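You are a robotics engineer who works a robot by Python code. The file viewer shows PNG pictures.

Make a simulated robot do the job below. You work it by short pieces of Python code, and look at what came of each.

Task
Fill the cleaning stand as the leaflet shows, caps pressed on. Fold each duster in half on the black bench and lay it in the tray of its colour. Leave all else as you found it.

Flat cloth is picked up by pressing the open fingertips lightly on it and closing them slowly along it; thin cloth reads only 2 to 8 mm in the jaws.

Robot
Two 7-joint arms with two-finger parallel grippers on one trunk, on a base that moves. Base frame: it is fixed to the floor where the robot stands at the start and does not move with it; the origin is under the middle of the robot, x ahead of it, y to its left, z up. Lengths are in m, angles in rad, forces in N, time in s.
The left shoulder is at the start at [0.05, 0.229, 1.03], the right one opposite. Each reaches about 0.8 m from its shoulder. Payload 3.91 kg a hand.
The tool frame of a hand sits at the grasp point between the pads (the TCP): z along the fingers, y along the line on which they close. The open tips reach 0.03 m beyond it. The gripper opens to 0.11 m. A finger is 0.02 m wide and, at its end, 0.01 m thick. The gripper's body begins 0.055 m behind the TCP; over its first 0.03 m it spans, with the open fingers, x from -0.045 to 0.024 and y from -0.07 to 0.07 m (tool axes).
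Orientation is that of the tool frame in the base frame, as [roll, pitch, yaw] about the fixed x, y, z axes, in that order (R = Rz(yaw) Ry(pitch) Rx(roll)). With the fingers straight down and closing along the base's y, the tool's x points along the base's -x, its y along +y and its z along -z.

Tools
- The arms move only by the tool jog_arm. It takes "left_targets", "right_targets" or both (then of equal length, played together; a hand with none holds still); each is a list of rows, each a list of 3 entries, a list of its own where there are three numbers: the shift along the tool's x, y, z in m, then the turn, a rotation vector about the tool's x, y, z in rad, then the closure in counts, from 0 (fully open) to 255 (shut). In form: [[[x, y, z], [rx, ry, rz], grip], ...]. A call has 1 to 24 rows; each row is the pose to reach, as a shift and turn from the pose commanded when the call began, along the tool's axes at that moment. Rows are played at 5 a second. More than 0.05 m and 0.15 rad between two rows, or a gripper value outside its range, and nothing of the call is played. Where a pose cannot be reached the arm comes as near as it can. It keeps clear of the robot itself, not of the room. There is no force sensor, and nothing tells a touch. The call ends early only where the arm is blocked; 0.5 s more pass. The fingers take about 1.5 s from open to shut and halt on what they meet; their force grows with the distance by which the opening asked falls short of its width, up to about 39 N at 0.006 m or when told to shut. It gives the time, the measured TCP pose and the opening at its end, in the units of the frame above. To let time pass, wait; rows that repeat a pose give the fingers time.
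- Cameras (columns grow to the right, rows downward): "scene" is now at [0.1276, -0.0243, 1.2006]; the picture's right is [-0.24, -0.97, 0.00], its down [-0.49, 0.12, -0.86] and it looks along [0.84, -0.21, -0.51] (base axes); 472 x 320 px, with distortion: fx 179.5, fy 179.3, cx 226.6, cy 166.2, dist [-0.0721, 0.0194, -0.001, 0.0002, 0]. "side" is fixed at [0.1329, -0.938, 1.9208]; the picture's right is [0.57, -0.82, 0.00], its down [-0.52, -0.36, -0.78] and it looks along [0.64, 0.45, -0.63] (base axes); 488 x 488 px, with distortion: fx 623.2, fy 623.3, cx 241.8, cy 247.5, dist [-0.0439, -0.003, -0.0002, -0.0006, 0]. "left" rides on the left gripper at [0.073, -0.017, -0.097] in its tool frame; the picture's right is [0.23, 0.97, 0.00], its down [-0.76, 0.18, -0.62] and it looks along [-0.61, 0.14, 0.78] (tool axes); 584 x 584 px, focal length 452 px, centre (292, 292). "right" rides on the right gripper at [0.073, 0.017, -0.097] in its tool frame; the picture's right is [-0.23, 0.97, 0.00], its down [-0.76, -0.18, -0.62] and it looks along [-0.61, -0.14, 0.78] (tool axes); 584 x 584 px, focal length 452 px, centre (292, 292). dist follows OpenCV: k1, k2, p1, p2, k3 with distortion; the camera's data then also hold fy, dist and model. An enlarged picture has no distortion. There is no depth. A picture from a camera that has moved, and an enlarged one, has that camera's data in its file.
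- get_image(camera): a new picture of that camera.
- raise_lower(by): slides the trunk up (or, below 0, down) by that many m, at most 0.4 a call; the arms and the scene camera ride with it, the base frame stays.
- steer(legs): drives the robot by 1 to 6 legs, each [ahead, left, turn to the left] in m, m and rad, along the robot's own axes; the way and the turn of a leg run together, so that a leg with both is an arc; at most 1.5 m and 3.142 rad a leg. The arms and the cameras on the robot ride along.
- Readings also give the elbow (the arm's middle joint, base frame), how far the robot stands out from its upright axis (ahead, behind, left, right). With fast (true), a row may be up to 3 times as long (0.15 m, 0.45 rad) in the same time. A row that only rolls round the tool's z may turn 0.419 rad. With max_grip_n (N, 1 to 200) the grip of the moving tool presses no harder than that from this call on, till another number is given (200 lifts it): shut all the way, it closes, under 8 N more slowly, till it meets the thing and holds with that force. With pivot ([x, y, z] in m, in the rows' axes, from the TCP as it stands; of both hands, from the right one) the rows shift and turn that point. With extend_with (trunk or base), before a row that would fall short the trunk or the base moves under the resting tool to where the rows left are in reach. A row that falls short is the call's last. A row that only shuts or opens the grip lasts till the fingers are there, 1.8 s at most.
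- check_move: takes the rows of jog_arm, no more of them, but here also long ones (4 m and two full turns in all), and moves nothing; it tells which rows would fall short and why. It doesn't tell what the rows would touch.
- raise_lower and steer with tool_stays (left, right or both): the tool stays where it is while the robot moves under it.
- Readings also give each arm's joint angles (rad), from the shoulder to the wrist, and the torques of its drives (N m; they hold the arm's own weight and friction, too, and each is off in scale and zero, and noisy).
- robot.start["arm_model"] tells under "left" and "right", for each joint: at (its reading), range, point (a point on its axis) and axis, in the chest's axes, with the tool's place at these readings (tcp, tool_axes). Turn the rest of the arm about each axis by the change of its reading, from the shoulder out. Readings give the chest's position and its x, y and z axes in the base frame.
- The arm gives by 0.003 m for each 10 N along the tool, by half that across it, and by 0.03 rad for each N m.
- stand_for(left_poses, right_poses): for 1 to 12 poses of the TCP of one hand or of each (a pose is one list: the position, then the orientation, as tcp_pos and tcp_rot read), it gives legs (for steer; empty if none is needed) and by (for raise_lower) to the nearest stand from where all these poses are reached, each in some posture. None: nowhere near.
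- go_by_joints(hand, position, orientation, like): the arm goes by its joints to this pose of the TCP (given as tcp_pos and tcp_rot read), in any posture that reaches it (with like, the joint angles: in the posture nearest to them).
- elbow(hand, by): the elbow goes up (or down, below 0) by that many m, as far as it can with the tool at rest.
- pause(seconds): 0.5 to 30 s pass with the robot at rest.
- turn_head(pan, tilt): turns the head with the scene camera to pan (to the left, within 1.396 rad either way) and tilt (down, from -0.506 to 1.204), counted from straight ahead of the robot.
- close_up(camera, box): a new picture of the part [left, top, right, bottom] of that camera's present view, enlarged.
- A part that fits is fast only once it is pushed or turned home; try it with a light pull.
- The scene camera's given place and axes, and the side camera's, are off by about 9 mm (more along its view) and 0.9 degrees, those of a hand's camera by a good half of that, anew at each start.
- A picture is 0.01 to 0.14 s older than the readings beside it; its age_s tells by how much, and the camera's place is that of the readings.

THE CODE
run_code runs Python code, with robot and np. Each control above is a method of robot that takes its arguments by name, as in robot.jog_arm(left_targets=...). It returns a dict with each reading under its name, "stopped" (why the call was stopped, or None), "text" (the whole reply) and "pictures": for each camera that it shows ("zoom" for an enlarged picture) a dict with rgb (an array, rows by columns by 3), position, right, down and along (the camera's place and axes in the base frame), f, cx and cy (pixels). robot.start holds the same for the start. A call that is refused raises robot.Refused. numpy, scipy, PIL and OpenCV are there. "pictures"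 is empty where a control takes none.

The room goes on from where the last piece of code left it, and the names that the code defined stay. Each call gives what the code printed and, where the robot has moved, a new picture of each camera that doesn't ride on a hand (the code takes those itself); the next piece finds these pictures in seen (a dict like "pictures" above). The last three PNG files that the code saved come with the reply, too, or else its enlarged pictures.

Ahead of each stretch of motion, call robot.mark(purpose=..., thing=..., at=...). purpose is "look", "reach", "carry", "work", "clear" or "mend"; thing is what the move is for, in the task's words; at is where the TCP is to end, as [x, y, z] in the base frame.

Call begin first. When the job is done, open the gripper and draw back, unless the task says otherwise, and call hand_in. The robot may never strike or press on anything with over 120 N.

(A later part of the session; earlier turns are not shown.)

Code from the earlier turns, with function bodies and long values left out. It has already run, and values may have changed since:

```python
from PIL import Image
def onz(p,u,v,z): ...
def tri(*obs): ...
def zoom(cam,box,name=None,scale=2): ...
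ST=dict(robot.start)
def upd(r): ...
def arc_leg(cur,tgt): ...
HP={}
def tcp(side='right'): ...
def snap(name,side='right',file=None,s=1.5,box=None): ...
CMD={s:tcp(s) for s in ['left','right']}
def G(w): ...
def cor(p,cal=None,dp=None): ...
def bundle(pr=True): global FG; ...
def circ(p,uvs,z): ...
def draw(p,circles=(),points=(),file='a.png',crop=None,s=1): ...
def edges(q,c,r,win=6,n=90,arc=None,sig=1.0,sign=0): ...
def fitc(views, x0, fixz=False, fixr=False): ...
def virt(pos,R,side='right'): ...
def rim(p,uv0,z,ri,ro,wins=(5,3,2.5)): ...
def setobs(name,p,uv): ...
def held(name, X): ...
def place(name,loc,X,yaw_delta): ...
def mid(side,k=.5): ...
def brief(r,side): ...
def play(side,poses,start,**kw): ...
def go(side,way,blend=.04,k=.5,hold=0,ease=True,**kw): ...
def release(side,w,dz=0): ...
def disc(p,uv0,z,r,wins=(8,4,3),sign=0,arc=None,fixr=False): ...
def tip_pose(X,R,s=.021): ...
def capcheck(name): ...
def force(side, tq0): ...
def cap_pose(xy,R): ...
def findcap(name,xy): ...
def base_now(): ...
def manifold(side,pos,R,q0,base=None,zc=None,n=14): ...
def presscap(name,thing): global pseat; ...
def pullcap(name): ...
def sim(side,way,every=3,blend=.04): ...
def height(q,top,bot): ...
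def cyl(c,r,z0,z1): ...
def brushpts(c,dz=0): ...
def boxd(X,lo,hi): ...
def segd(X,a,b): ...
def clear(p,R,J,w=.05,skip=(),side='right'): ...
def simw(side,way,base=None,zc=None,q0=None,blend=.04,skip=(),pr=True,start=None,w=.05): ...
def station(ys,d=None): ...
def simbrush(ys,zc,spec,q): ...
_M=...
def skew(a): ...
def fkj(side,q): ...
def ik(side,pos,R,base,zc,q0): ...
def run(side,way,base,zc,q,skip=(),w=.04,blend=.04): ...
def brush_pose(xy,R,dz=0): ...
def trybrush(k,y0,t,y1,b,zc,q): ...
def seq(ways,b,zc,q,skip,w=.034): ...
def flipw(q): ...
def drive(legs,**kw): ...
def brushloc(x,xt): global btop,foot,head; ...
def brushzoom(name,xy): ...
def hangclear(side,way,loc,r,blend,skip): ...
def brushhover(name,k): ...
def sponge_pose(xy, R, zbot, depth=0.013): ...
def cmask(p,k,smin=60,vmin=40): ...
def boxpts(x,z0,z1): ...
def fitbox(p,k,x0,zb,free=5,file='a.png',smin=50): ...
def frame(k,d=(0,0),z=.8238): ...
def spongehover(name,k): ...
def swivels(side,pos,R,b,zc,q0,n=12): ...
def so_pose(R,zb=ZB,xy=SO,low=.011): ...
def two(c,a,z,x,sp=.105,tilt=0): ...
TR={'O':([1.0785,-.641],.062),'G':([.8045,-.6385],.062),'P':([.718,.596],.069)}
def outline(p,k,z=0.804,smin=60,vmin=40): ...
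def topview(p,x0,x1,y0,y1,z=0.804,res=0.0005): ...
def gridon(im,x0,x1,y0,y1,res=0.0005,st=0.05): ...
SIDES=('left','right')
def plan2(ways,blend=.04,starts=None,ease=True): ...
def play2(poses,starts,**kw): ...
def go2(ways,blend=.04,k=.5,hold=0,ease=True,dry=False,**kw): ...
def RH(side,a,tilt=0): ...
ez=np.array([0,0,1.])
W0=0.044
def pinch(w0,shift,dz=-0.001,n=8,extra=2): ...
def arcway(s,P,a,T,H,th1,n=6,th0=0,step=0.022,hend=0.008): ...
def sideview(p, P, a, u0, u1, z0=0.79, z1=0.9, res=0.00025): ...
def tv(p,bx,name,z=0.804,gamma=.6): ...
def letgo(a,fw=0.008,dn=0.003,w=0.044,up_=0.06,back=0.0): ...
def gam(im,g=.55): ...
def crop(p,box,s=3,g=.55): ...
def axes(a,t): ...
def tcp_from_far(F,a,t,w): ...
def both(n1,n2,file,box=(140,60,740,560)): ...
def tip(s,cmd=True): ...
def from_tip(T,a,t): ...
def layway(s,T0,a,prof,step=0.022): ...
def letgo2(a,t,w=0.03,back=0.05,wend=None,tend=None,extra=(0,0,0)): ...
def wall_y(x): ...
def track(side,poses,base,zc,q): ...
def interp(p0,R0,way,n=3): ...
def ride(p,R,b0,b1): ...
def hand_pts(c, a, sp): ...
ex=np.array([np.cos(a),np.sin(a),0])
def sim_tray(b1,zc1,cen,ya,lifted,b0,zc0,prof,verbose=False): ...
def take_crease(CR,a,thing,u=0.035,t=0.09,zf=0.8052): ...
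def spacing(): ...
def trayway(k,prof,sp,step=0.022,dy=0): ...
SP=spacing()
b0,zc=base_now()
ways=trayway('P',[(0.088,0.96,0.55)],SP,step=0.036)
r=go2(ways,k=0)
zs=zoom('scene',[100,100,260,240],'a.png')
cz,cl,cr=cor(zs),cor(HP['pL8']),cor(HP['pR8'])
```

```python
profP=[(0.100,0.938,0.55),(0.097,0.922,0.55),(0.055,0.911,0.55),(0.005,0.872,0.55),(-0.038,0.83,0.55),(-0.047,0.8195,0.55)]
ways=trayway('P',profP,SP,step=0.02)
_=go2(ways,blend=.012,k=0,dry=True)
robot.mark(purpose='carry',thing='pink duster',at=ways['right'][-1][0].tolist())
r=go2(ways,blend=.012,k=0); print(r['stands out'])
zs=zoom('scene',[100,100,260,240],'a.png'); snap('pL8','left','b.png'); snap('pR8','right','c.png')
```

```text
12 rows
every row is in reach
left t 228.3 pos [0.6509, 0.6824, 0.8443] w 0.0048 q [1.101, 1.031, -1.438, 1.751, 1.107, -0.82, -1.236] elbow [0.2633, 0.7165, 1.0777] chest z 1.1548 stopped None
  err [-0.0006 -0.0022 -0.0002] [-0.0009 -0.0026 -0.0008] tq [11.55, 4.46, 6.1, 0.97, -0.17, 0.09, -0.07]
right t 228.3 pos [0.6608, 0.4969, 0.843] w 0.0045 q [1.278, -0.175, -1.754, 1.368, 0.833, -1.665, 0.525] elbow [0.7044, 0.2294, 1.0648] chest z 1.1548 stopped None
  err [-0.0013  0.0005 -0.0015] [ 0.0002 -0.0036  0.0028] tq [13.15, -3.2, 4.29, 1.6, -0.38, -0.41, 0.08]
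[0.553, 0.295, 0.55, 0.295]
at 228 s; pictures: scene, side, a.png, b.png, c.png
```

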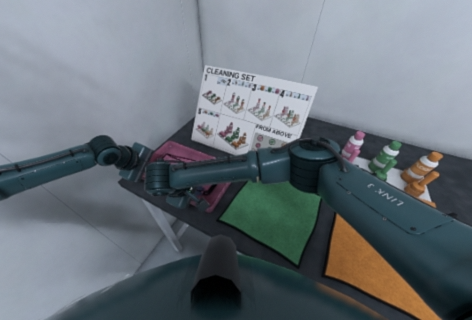

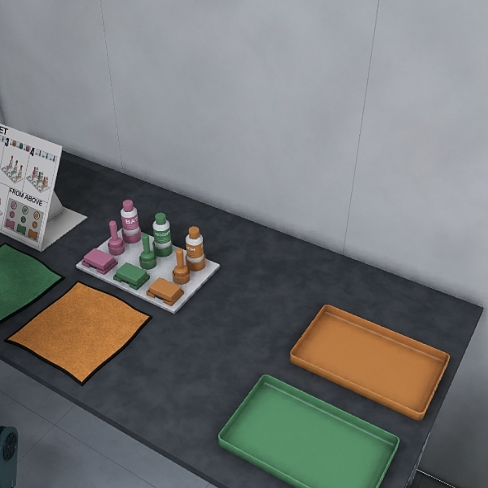

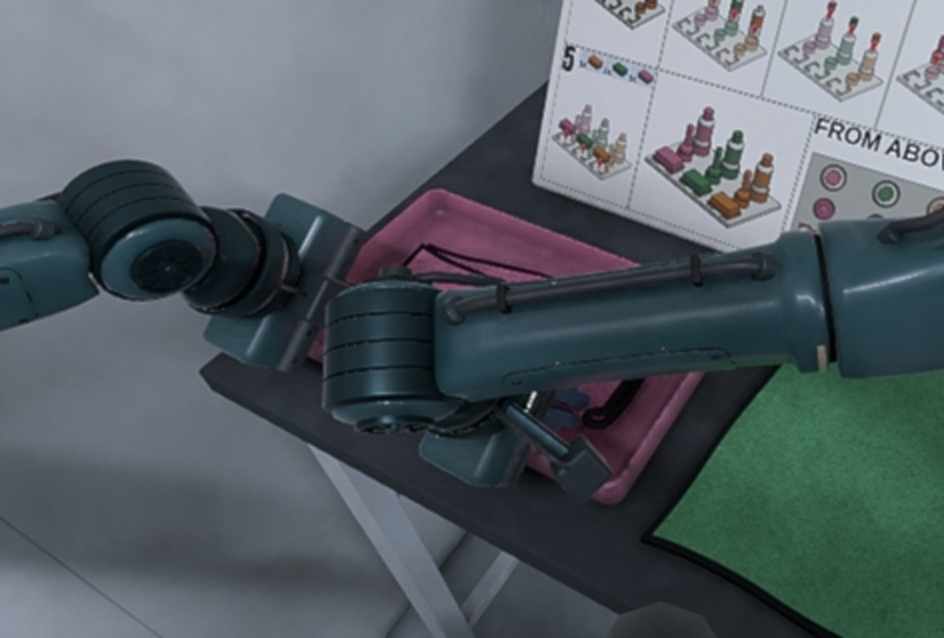

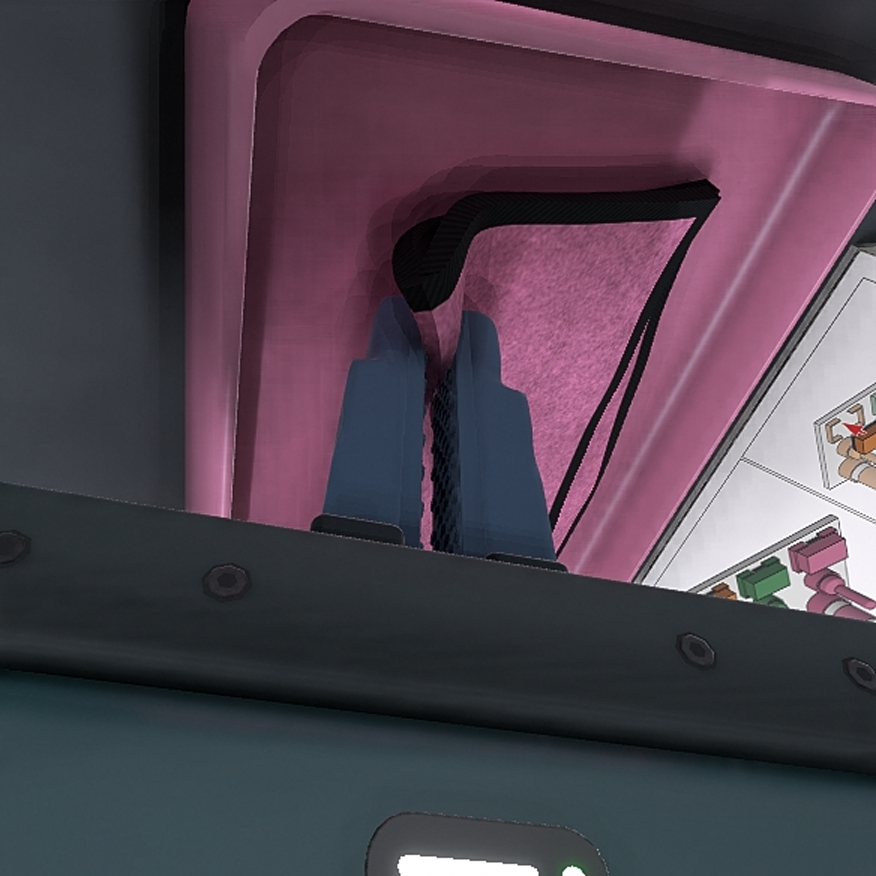

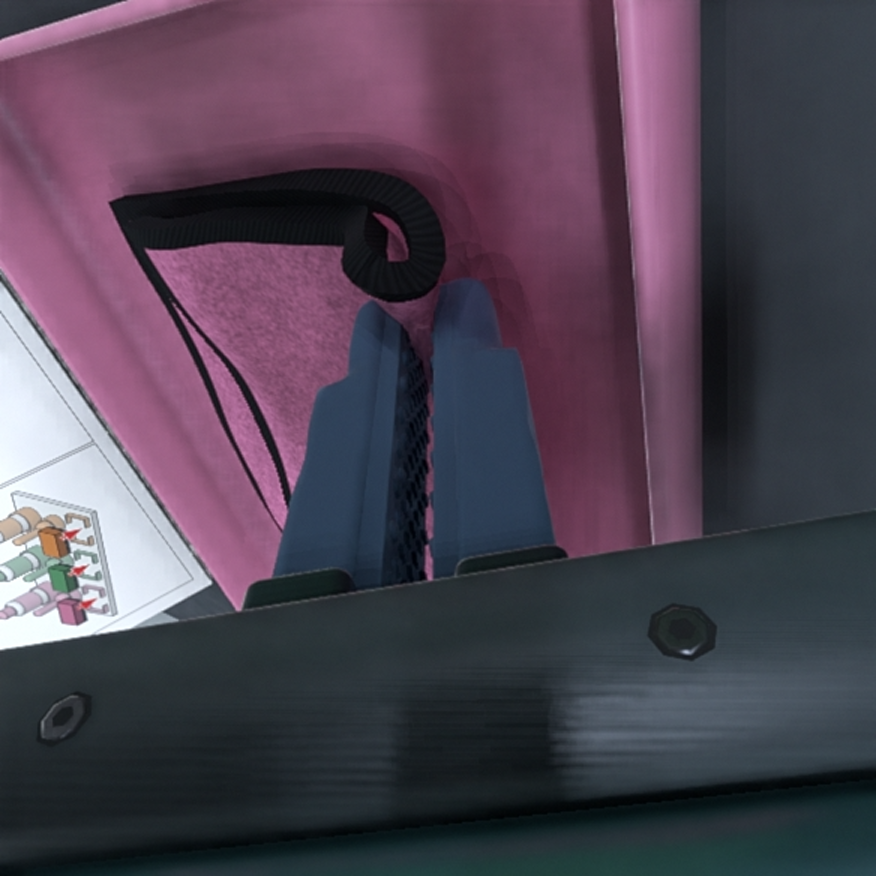

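```python
ya=TR['P'][1]
robot.mark(purpose='clear',thing='pink duster',at=(CMD['right'][0]+ez*0.06-0.015*ex).tolist())
r=letgo2(ya,0.55,w=0.03,back=0.052,wend=0.044,tend=0.44,extra=(0,0,0.008))
zs=zoom('scene',[100,100,260,240],'a.png'); snap('pL9','left','b.png'); snap('pR9','right','c.png')
```

```text
left t 229.9 pos [0.6345, 0.6827, 0.9024] w 0.044 q [1.225, 1.07, -1.391, 1.826, 1.251, -1.072, -1.269] elbow [0.2599, 0.7214, 1.1048] chest z 1.1548 stopped None
  err [-0.0006 -0.001  -0.001 ] [0.001  0.0005 0.0022] tq [11.9, 2.58, 6.53, 0.89, -0.04, 0.26, -0.04]
right t 229.9 pos [0.6459, 0.4975, 0.9029] w 0.0444 q [1.342, -0.152, -1.599, 1.447, 0.963, -1.763, 0.482] elbow [0.7121, 0.2295, 1.0865] chest z 1.1548 stopped None
  err [ 0.0001  0.002  -0.0006] [-0.0022  0.0033  0.0048] tq [12.72, -3.98, 4.36, 1.17, -0.54, -0.06, 0.06]
at 230 s; pictures: scene, side, a.png, b.png, c.png
```

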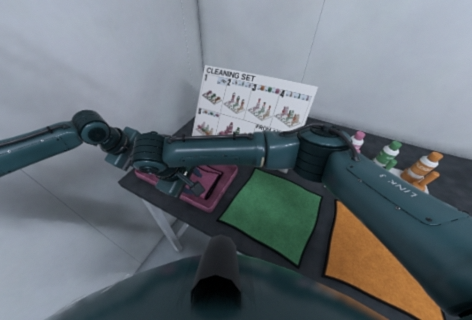

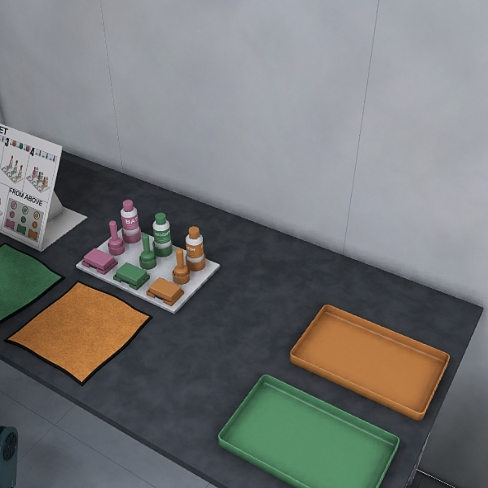

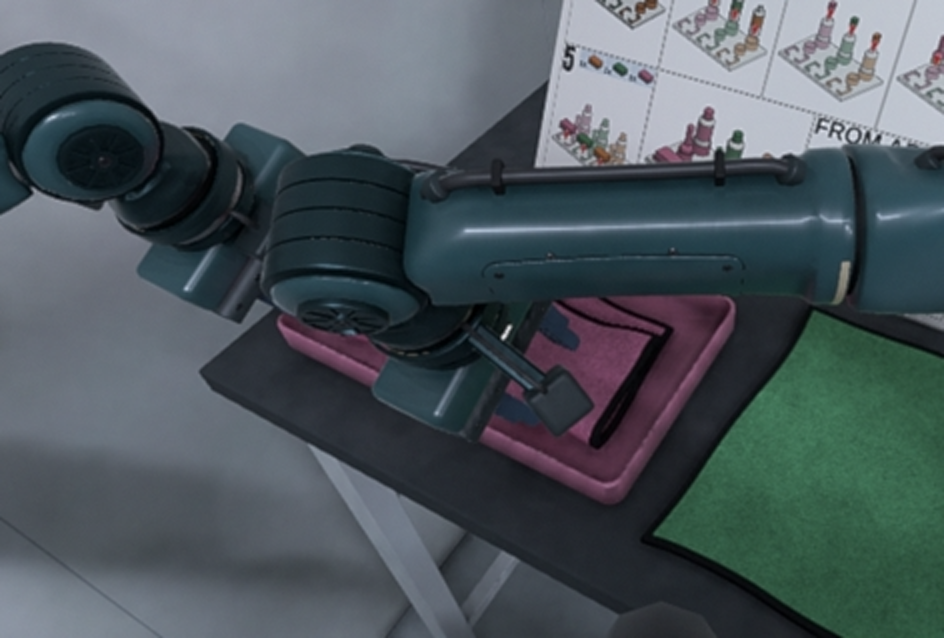

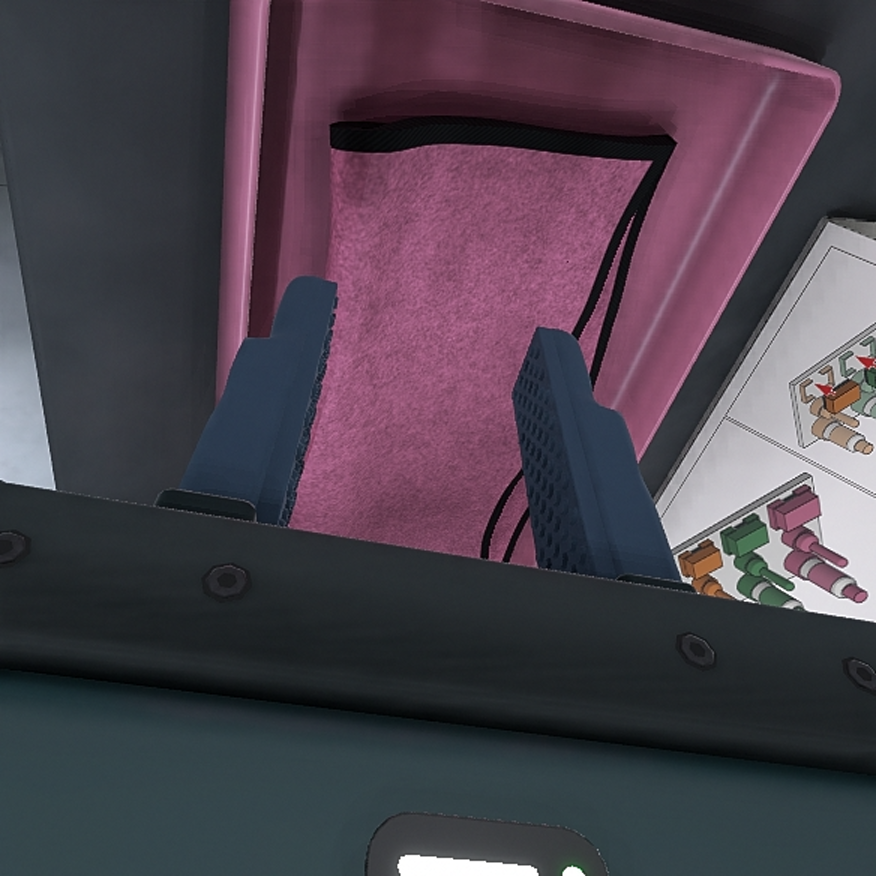

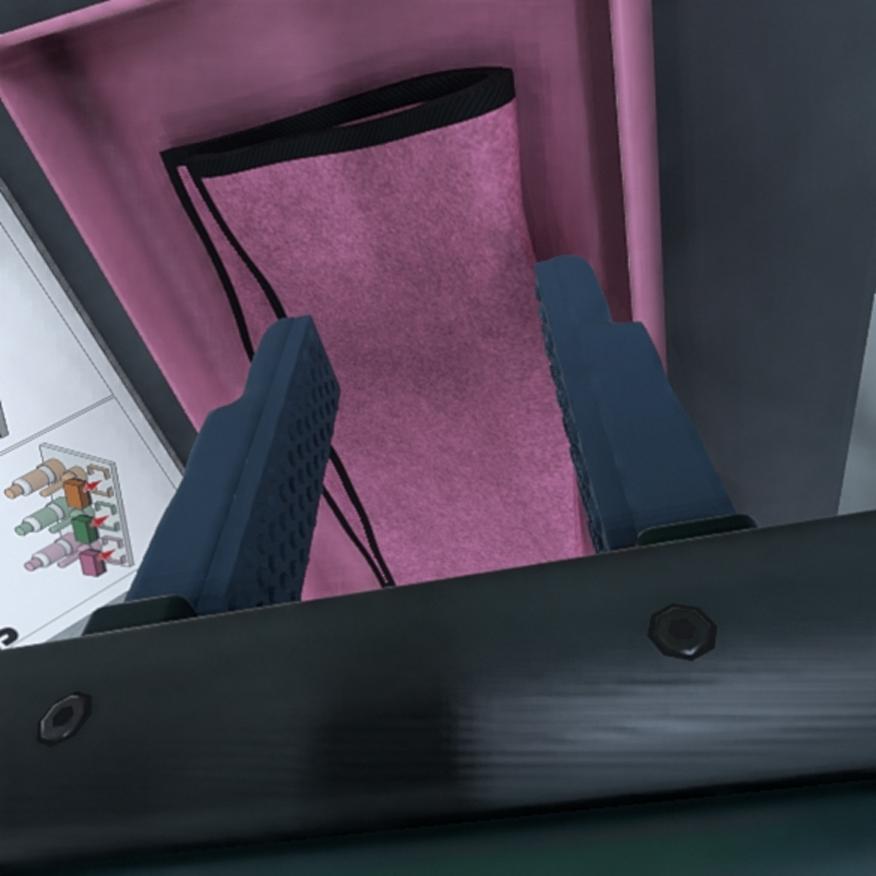

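```python
bx=(0.60,0.84,0.42,0.77)
im=np.vstack([tv(HP['pL9'],bx,None,z=0.810),tv(HP['pR9'],bx,None,z=0.810)]); Image.fromarray(im).save('a.png')
zg=zoom('scene',[205,160,335,275],None); tv(zg,(0.58,0.92,0.10,0.44),'b.png')
```

```text
at 230 s; pictures: a.png, b.png
```

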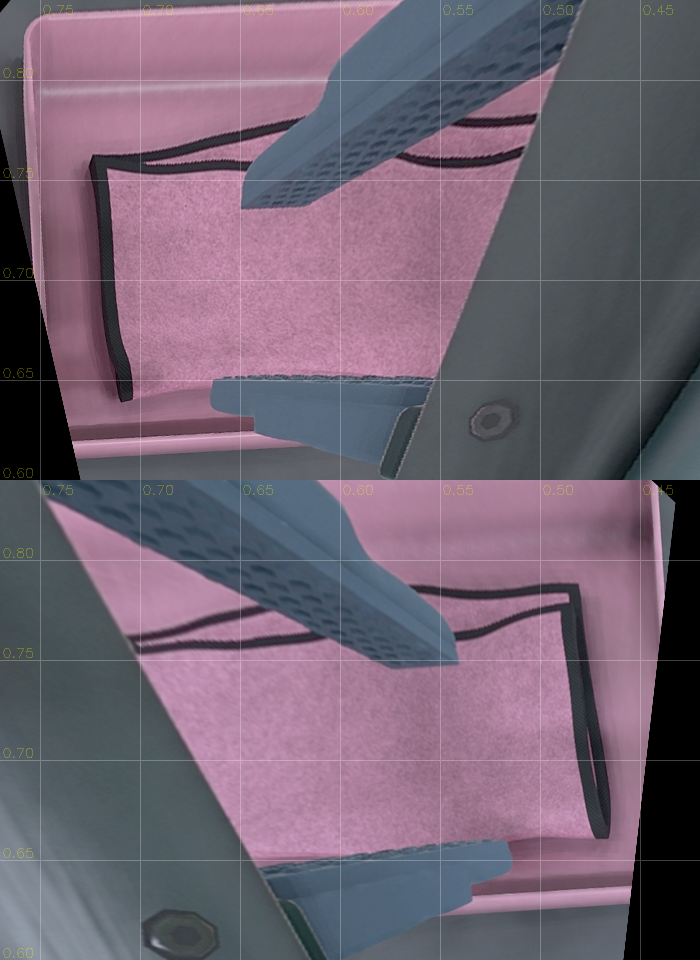

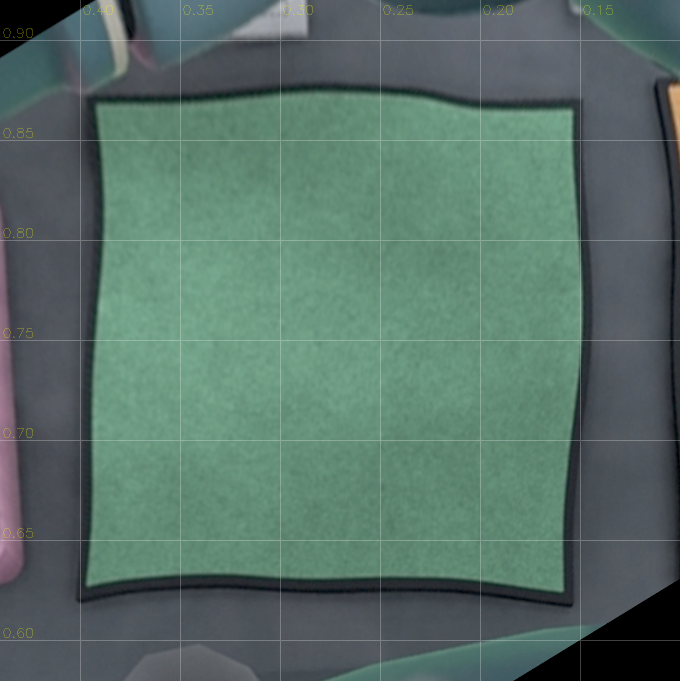

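```python
def foldways(M,a,fw=0.065,ztop=0.93):
    e=np.array([np.cos(a),np.sin(a),0]); W={}
    for s in SIDES:
        T=M[s]
        down=[(T+ez*0.875,RH(s,a),G(W0),None),(T+ez*0.842,RH(s,a),None,0.02),(T+ez*0.8308,RH(s,a),None,0.005)]
        lift=layway(s,T,a,[(0.003,0.835,0.0),(fw*.6,0.895,0.15),(fw,ztop,0.35)],0.025)
        lay=layway(s,T,a,[(fw-0.008,0.918,0.42),(fw-0.04,0.903,0.48),(fw-0.085,0.864,0.53),(fw-0.124,0.826,0.55),(fw-0.133,0.816,0.55)],0.021)
        W[s]=(down,lift,lay)
    return W
def margins(side,way,base,zc,q,start):
    q,e,out=track(side,interp(*start,way,2),base,zc,q); lim=_M[side][5]
    mg=np.min([np.minimum(qq-lim[:,0],lim[:,1]-qq) for qq,J in out],axis=0)
    wr=min(np.linalg.norm(J[5,:2]-np.array(base[:2])) for qq,J in out)
    return q,dict(err=round(float(e),4),mg=round(float(mg.min()),2),j=int(mg.argmin()),wall=round(float(min(np.min(wall_y(J[:,0])-J[:,1]) for qq,J in out)-0.075),3),elz=round(float(min(J[3,2] for qq,J in out)),2),wr=round(float(wr),2))
MG={'left':np.array([0.7465,0.368,0]),'right':np.array([0.745,0.177,0])}; aG=-0.005
W=foldways(MG,aG); b0,zc=base_now()
for b1 in (b0,[0.28,0.2,0.3],[0.28,0.25,0.05],[0.25,0.2,0.54]):
    for s in SIDES:
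        st=ride(*tcp(s),b0,b1); q,m=margins(s,sum(W[s],[]),b1,zc,np.array(ST[s+'_joint angles']),st); print(np.round(b1,2),s,m,q.round(2))
```

```text
[0.33 0.19 0.54] left {'err': 0.0002, 'mg': 0.44, 'j': 1, 'wall': 0.082, 'elz': 1.03, 'wr': 0.29} [ 1.14  0.4  -1.7   2.08  0.56 -1.31 -0.31]
[0.33 0.19 0.54] right {'err': 0.0074, 'mg': 0.01, 'j': 3, 'wall': 0.355, 'elz': 0.99, 'wr': 0.23} [ 0.81  0.76 -1.63  2.5   0.31 -2.    0.58]
[0.28 0.2  0.3 ] left {'err': 0.0002, 'mg': 0.44, 'j': 3, 'wall': 0.083, 'elz': 1.04, 'wr': 0.33} [ 1.15  0.55 -1.66  2.07  0.56 -1.32 -0.23]
[0.28 0.2  0.3 ] right {'err': 0.0002, 'mg': 0.23, 'j': 3, 'wall': 0.414, 'elz': 1.04, 'wr': 0.28} [ 1.13  0.66 -1.75  2.29  0.51 -1.71  0.41]
[0.28 0.25 0.05] left {'err': 0.0002, 'mg': 0.3, 'j': 3, 'wall': 0.076, 'elz': 1.04, 'wr': 0.31} [ 1.12  0.66 -1.69  2.21  0.49 -1.48  0.02]
[0.28 0.25 0.05] right {'err': 0.0002, 'mg': 0.28, 'j': 5, 'wall': 0.452, 'elz': 1.04, 'wr': 0.29} [ 1.16  0.58 -1.75  2.21  0.51 -1.57  0.2 ]
[0.25 0.2  0.54] left {'err': 0.0002, 'mg': 0.12, 'j': 1, 'wall': 0.068, 'elz': 1.05, 'wr': 0.36} [ 1.22  0.23 -1.69  1.76  0.69 -1.19 -0.42]
[0.25 0.2  0.54] right {'err': 0.0002, 'mg': 0.12, 'j': 3, 'wall': 0.338, 'elz': 1.06, 'wr': 0.31} [ 1.04  0.97 -1.69  2.39  0.47 -1.68  0.47]
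at 230 s; pictures: none, as the robot has not moved
```

```python
b0,zc=base_now(); b1=[0.29,0.235,0.02]
robot.mark(purpose='reach',thing='green duster',at=W['right'][0][-1][0].tolist())
r=drive([arc_leg(np.array(b0),b1)]); brief(r,'left')
zg=zoom('scene',[130,130,300,260],'a.png'); tv(zg,(0.58,0.92,0.10,0.44),'b.png')
ways={s:W[s][0] for s in SIDES}
for s in SIDES: print(s,tip(s),margins(s,sum(W[s],[]),*base_now(),np.array(ST[s+'_joint angles']),tcp(s))[1])
```

```text
base [0.2893 0.2342 0.0259] edge 0.294 None
right t 231.9 pos [0.7121, 0.347, 0.9028] w 0.0444 q [1.342, -0.152, -1.6, 1.447, 0.962, -1.763, 0.483] elbow [0.6401, 0.0811, 1.0875] chest z 1.1542 stopped None
left t 231.9 pos [0.7938, 0.5123, 0.9016] w 0.044 q [1.225, 1.07, -1.391, 1.826, 1.251, -1.072, -1.269] elbow [0.4853, 0.7317, 1.0993] chest z 1.1542 stopped None
left [0.805  0.5069 0.8751] {'err': 0.0002, 'mg': 0.24, 'j': 3, 'wall': 0.099, 'elz': 1.04, 'wr': 0.31}
right [0.7232 0.3415 0.8762] {'err': 0.0002, 'mg': 0.28, 'j': 5, 'wall': 0.477, 'elz': 1.04, 'wr': 0.28}
at 232 s; pictures: scene, side, a.png, b.png
```

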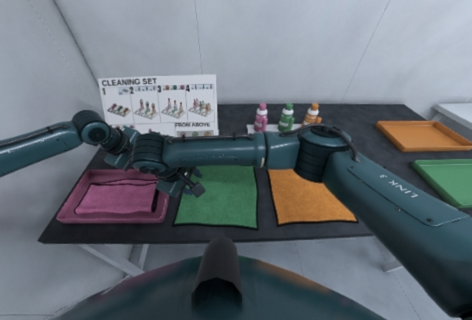

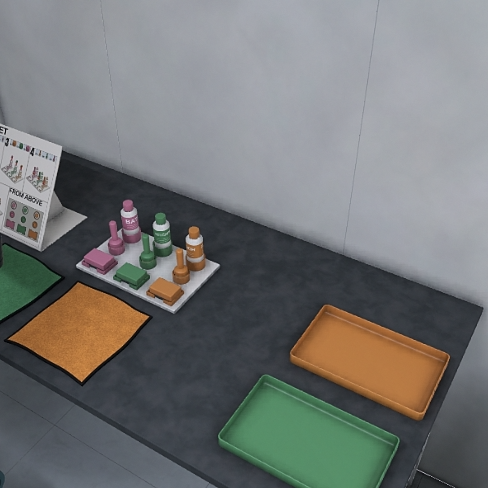

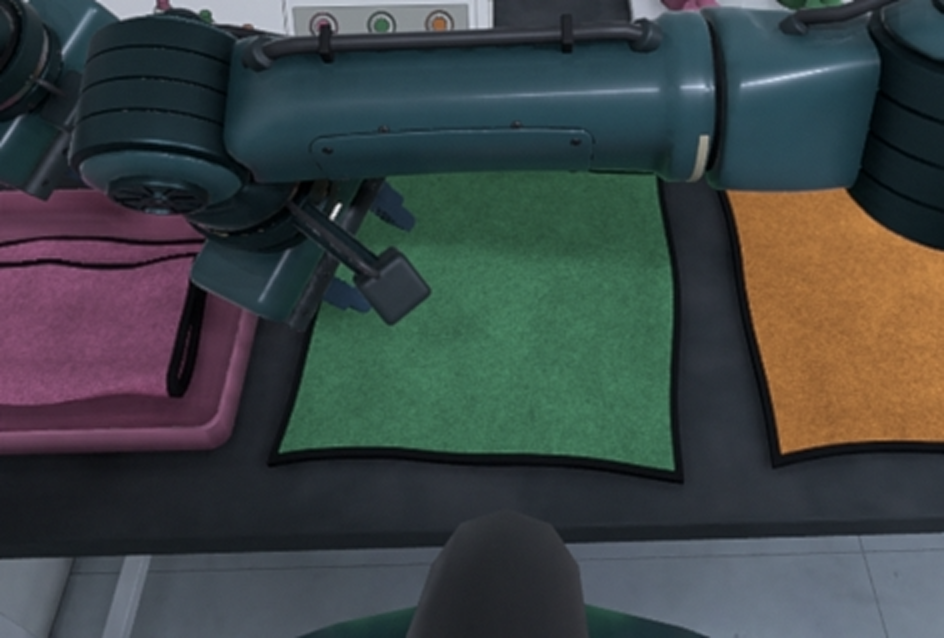

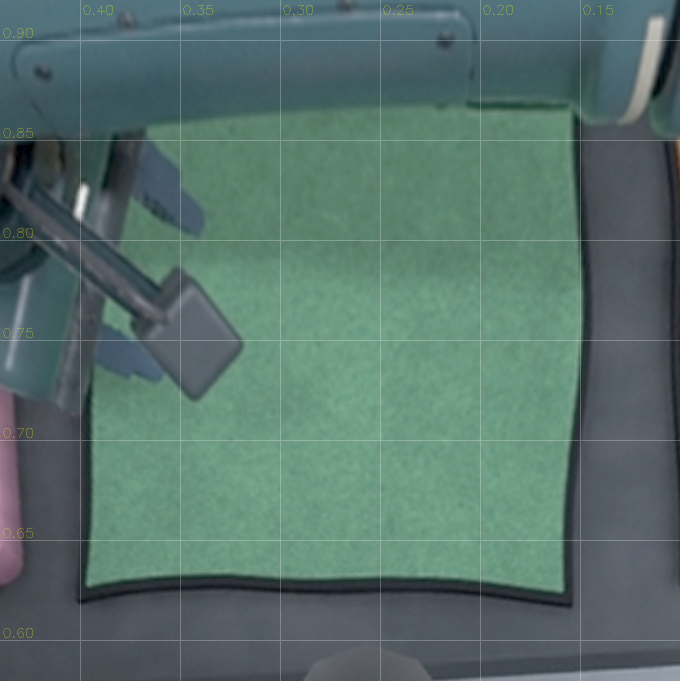

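```python
ways={s:[(MG[s]+ez*0.885,RH(s,aG),G(W0),None)]+W[s][0][1:] for s in SIDES}
robot.mark(purpose='reach',thing='green duster',at=ways['right'][-1][0].tolist())
r=go2(ways,blend=.025)
snap('gL1','left'); snap('gR1','right')
r=pinch(W0,np.zeros(3),dz=-0.0005,n=8,extra=1)
snap('gL2','left'); snap('gR2','right'); both('gL1','gR1','a.png',box=(0,0,876,600)); both('gL2','gR2','b.png',box=(0,0,876,600)); zs=zoom('scene',[130,130,300,260],'c.png')
```

```text
left t 234.0 pos [0.7471, 0.3681, 0.8346] w 0.044 q [1.203, 0.56, -1.491, 1.644, 1.251, -1.48, -0.52] elbow [0.5824, 0.6193, 1.0591] chest z 1.1551 stopped None
  err [0.0006 0.0001 0.0038] [ 0.002   0.0006 -0.0058] tq [12.19, 0.27, 5.05, 1.29, 0.0, 0.09, -0.05]
right t 234.0 pos [0.7453, 0.1758, 0.833] w 0.0444 q [1.222, 0.422, -1.524, 1.599, 1.244, -1.484, -0.36] elbow [0.62, -0.0922, 1.0557] chest z 1.1551 stopped None
  err [ 0.0003 -0.0012  0.0022] [-0.002  -0.0056  0.0018] tq [10.98, -1.94, 2.94, 1.91, -0.06, 0.35, 0.09]
left t 242.4 pos [0.7463, 0.3672, 0.8333] w 0.0052 q [1.201, 0.562, -1.491, 1.649, 1.246, -1.477, -0.51] elbow [0.5878, 0.6188, 1.0547] chest z 1.1549 stopped None
  err [-0.0002 -0.0008  0.003 ] [-0.001  -0.0046  0.0012] tq [12.3, 1.62, 4.68, 1.32, -0.02, -0.25, 0.0]
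right t 242.4 pos [0.7444, 0.1763, 0.8323] w 0.0055 q [1.218, 0.428, -1.52, 1.604, 1.244, -1.478, -0.361] elbow [0.6219, -0.0995, 1.0543] chest z 1.1549 stopped None
  err [-0.0006 -0.0007  0.002 ] [ 0.005  -0.0046  0.0038] tq [11.42, -0.96, 2.73, 1.28, -0.17, -0.12, 0.05]
at 242 s; pictures: scene, side, a.png, b.png, c.png
```

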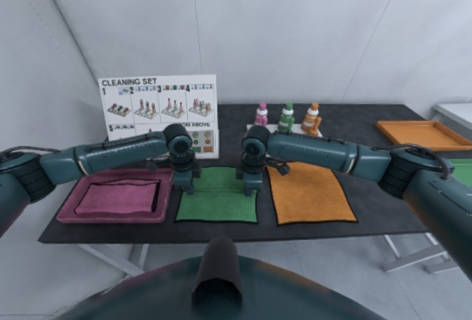

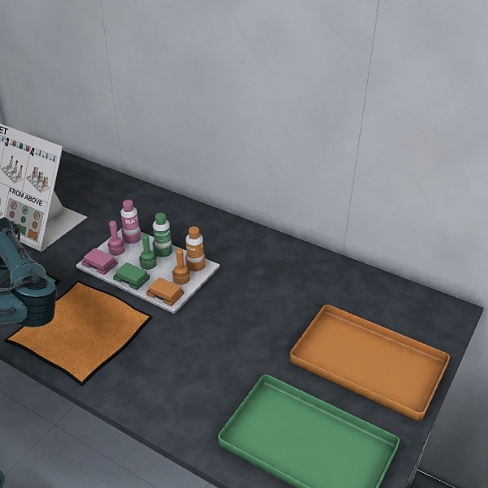

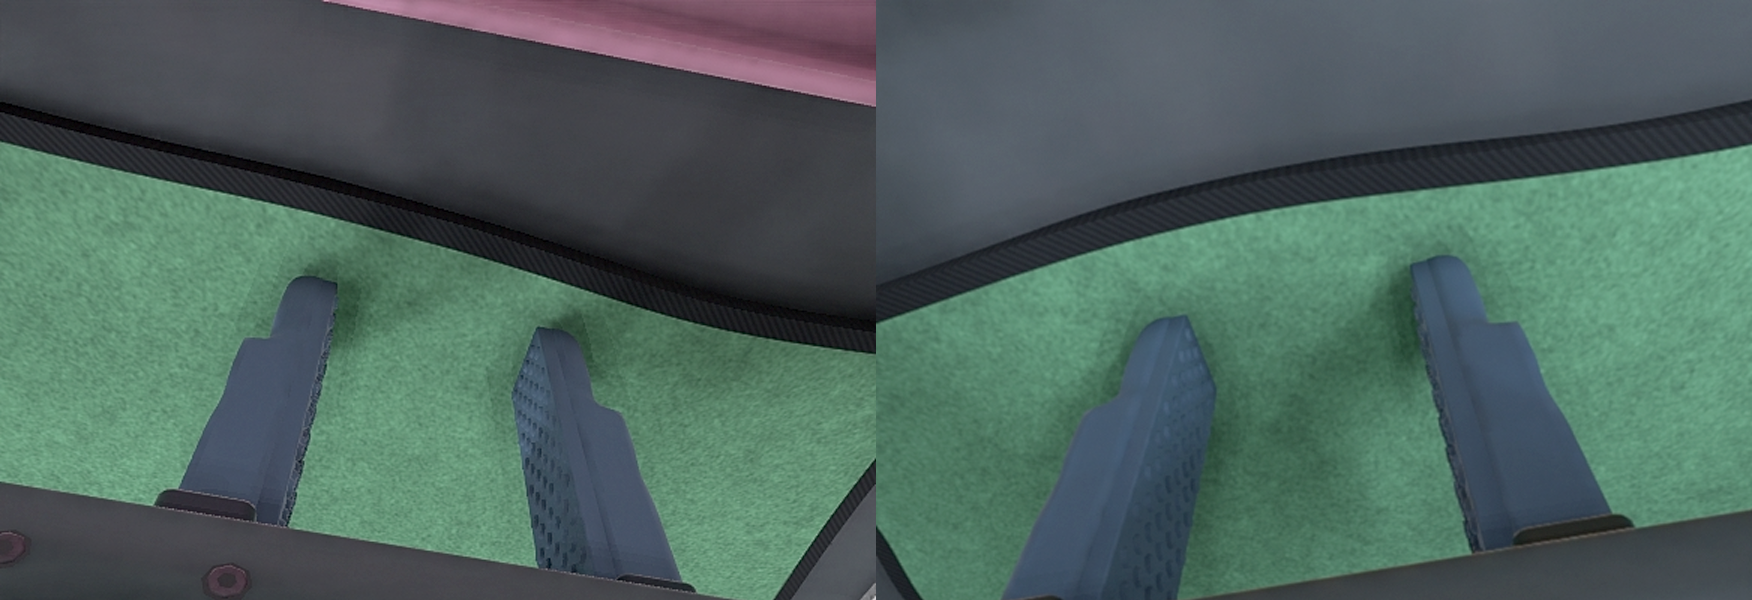

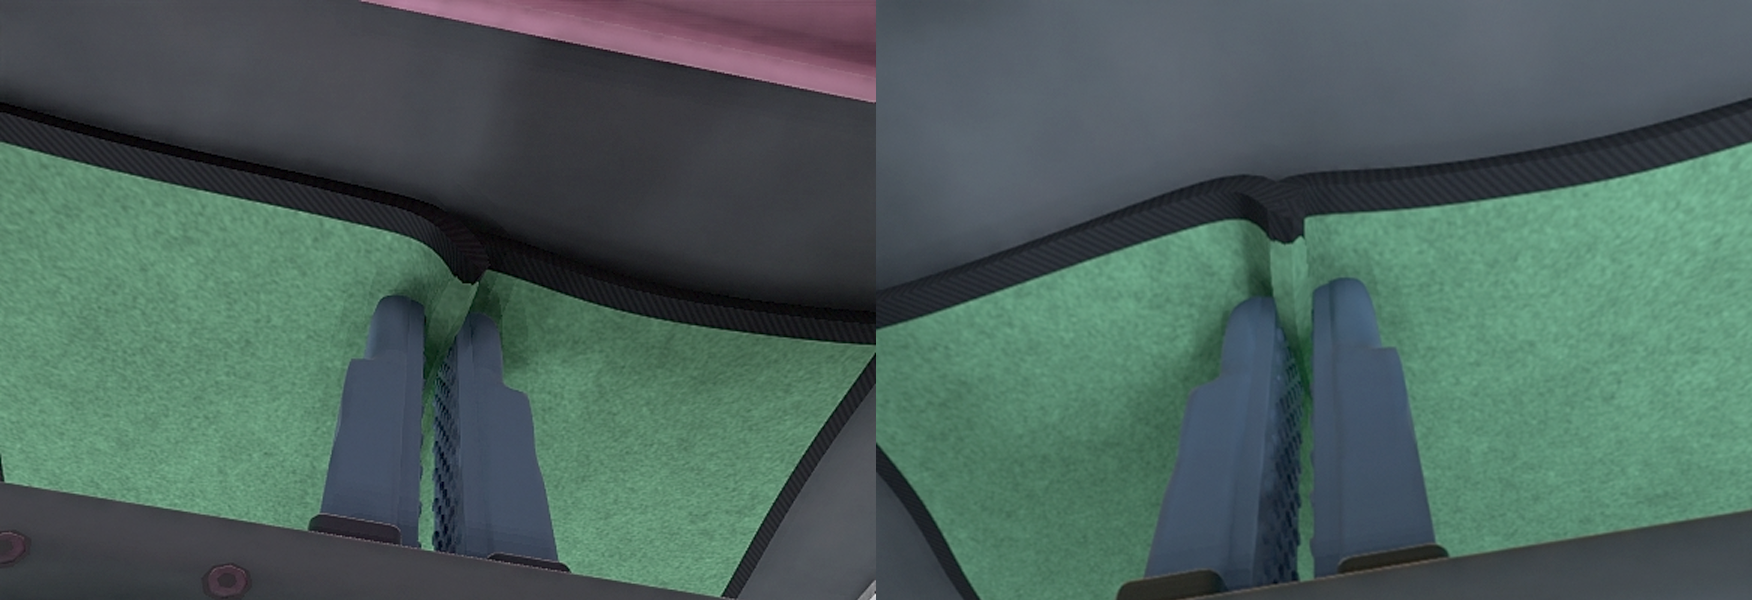

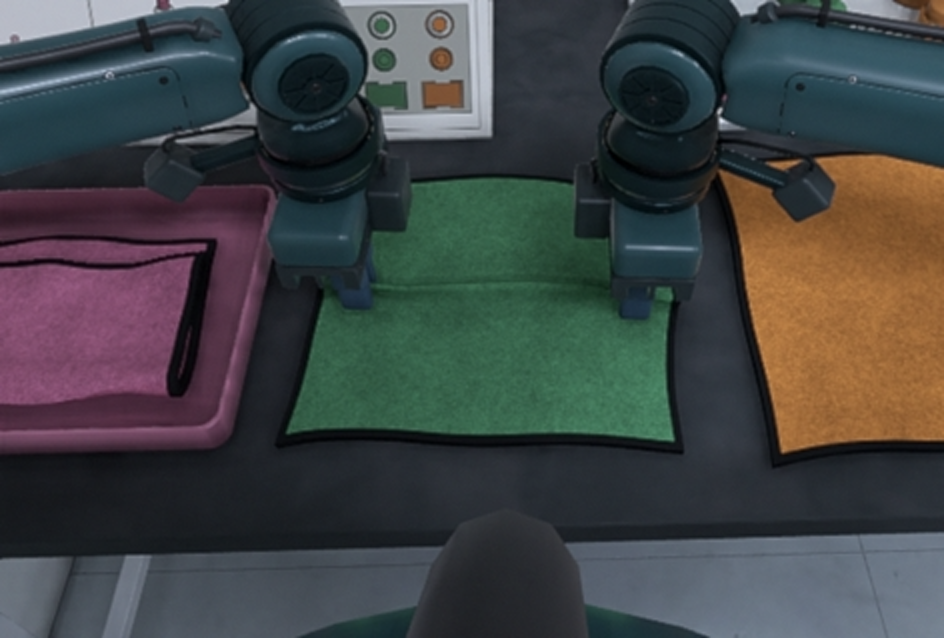

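```python
bx=(0.60,0.90,0.10,0.44)
im=np.vstack([tv(zs,bx,None),tv(HP['gL2'],bx,None),tv(HP['gR2'],bx,None)]); Image.fromarray(im).save('a.png')
```

```text
at 242 s; pictures: a.png
```

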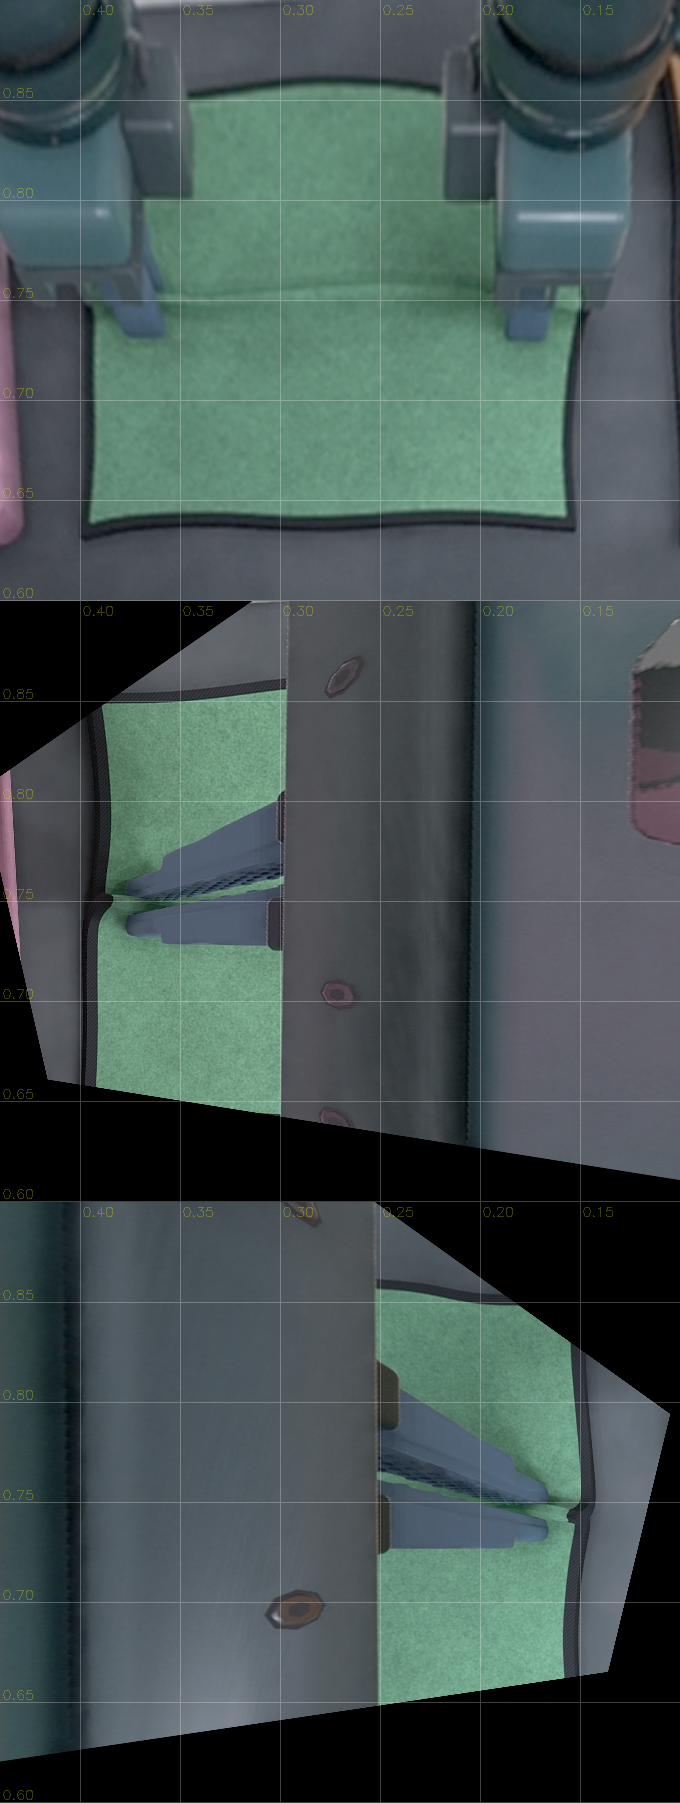

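```python
ways={s:W[s][1] for s in SIDES}
robot.mark(purpose='work',thing='green duster',at=ways['right'][-1][0].tolist())
r=go2(ways,blend=.025,k=0)
snap('gL3','left'); snap('gR3','right'); both('gL3','gR3','b.png',box=(0,0,876,600)); zs=zoom('scene',[140,120,290,240],'c.png')
```

```text
left t 244.5 pos [0.8018, 0.3674, 0.959] w 0.0051 q [1.395, 0.6, -1.407, 1.778, 1.126, -1.515, -0.447] elbow [0.5929, 0.632, 1.1139] chest z 1.1571 stopped None
  err [ 0.0003 -0.0003  0.0015] [0.004  0.0034 0.0012] tq [14.03, 1.01, 6.4, 0.84, -0.29, 0.01, 0.01]
right t 244.5 pos [0.8003, 0.1766, 0.9576] w 0.0052 q [1.414, 0.461, -1.443, 1.737, 1.101, -1.548, -0.291] elbow [0.6306, -0.1061, 1.1158] chest z 1.1571 stopped None
  err [ 0.0003 -0.0001  0.0001] [ 0.001  -0.0056  0.0028] tq [14.12, -1.08, 5.07, 1.13, -0.47, 0.13, 0.04]
at 245 s; pictures: scene, side, b.png, c.png
```

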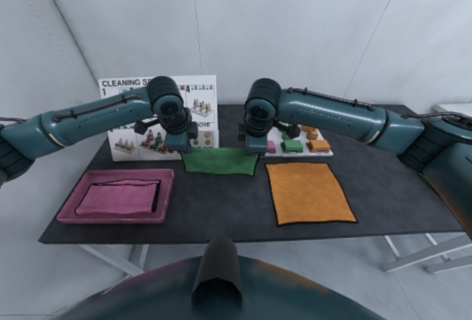

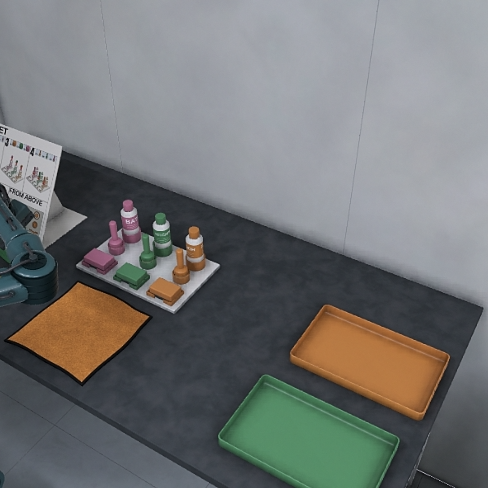

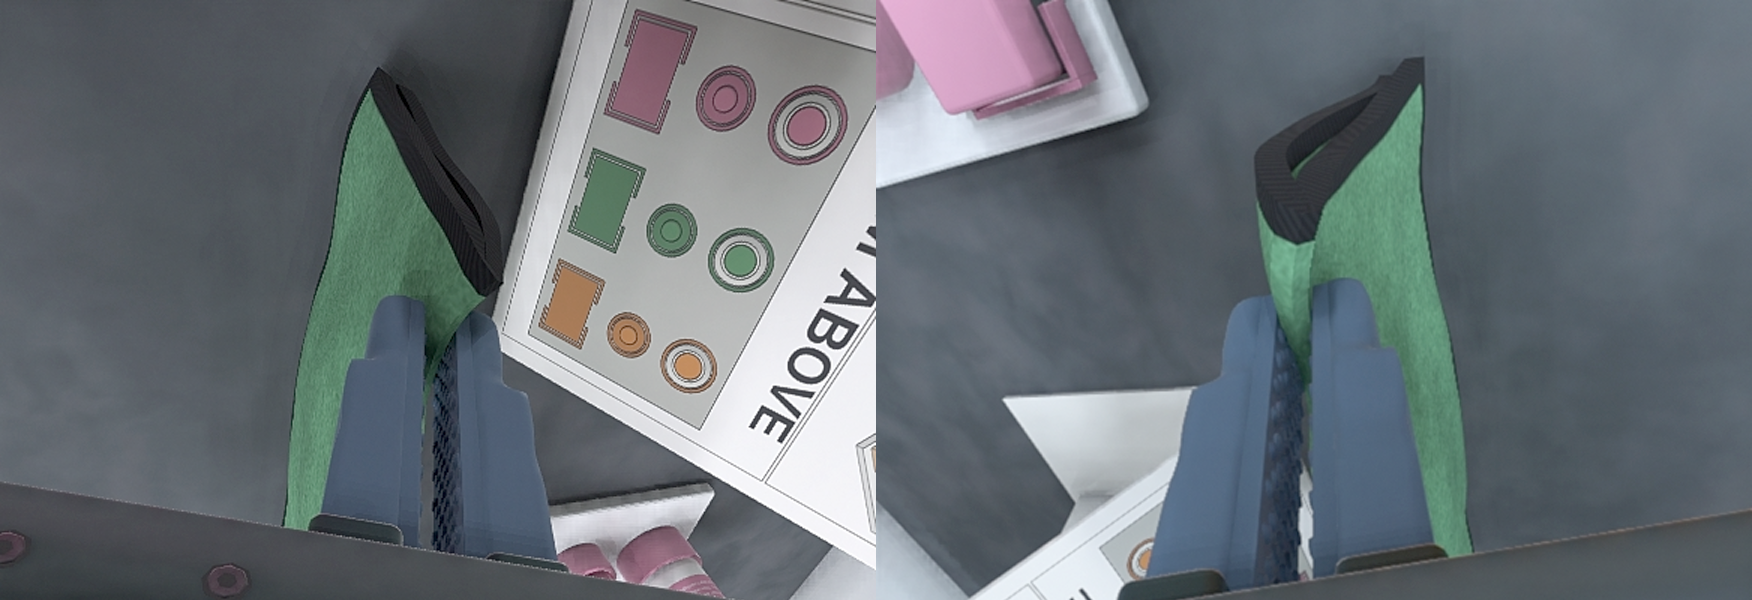

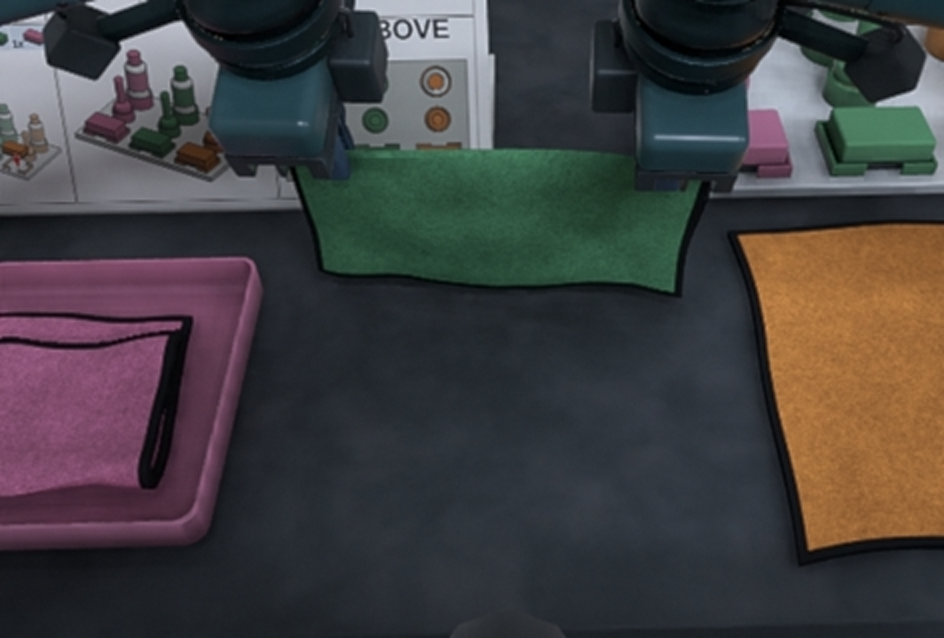

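```python
cz=cor(zs); print(tri((cz,320,273),(cor(HP['gL3']),378,68)),tri((cz,681,296),(cor(HP['gR3']),546,58)))
ways={s:W[s][2] for s in SIDES}
robot.mark(purpose='work',thing='green duster',at=ways['right'][-1][0].tolist())
r=go2(ways,blend=.015,k=0)
robot.mark(purpose='clear',thing='green duster',at=(CMD['right'][0]+ez*0.05-0.015*ex).tolist())
r=letgo2(aG,0.55,w=0.03,back=0.05,wend=0.044,tend=0.42)
snap('gL4','left'); snap('gR4','right'); both('gL4','gR4','b.png',box=(0,0,876,600)); zs=zoom('scene',[140,140,300,260],'c.png')
bx=(0.62,0.82,0.10,0.44)
im=np.vstack([tv(zs,bx,None,z=0.808),tv(HP['gL4'],bx,None,z=0.808),tv(HP['gR4'],bx,None,z=0.808)]); Image.fromarray(im).save('a.png')
```

```text
(array([0.8271, 0.4002, 0.8098]), [0.0017, 0.0017]) (array([0.81  , 0.1529, 0.8135]), [0.0006, 0.0006])
left t 247.5 pos [0.6643, 0.3681, 0.8422] w 0.0051 q [1.089, 0.749, -1.672, 2.279, 0.471, -1.485, 0.017] elbow [0.5415, 0.6664, 1.04] chest z 1.1547 stopped None
  err [ 0.0011 -0.0003  0.0012] [ 0.003   0.0004 -0.0018] tq [9.48, 1.55, 4.59, 2.47, -0.41, -0.27, 0.05]
right t 247.5 pos [0.6619, 0.176, 0.8399] w 0.0052 q [1.161, 0.503, -1.752, 2.192, 0.52, -1.606, 0.218] elbow [0.6021, -0.1162, 1.0357] chest z 1.1547 stopped None
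  err [ 0.0002 -0.0014 -0.0011] [-0.001  -0.0006 -0.0012] tq [10.56, -1.74, 3.64, 2.8, -0.5, -0.31, 0.04]
left t 249.0 pos [0.6468, 0.3687, 0.8907] w 0.0444 q [1.18, 0.766, -1.548, 2.361, 0.775, -1.583, -0.023] elbow [0.5486, 0.6708, 1.0624] chest z 1.1549 stopped None
  err [-0.0009  0.0002  0.0006] [-0.005  -0.0016 -0.0028] tq [9.58, 1.6, 4.99, 2.12, -0.37, 0.01, -0.04]
right t 249.0 pos [0.6468, 0.1752, 0.89] w 0.0443 q [1.243, 0.511, -1.62, 2.264, 0.803, -1.681, 0.183] elbow [0.6077, -0.1205, 1.0633] chest z 1.1549 stopped None
  err [ 0.0007 -0.0023 -0.0001] [-0.005  -0.0016  0.0008] tq [10.84, -1.1, 4.21, 2.64, -0.44, 0.11, 0.07]
at 249 s; pictures: scene, side, b.png, c.png, a.png
```

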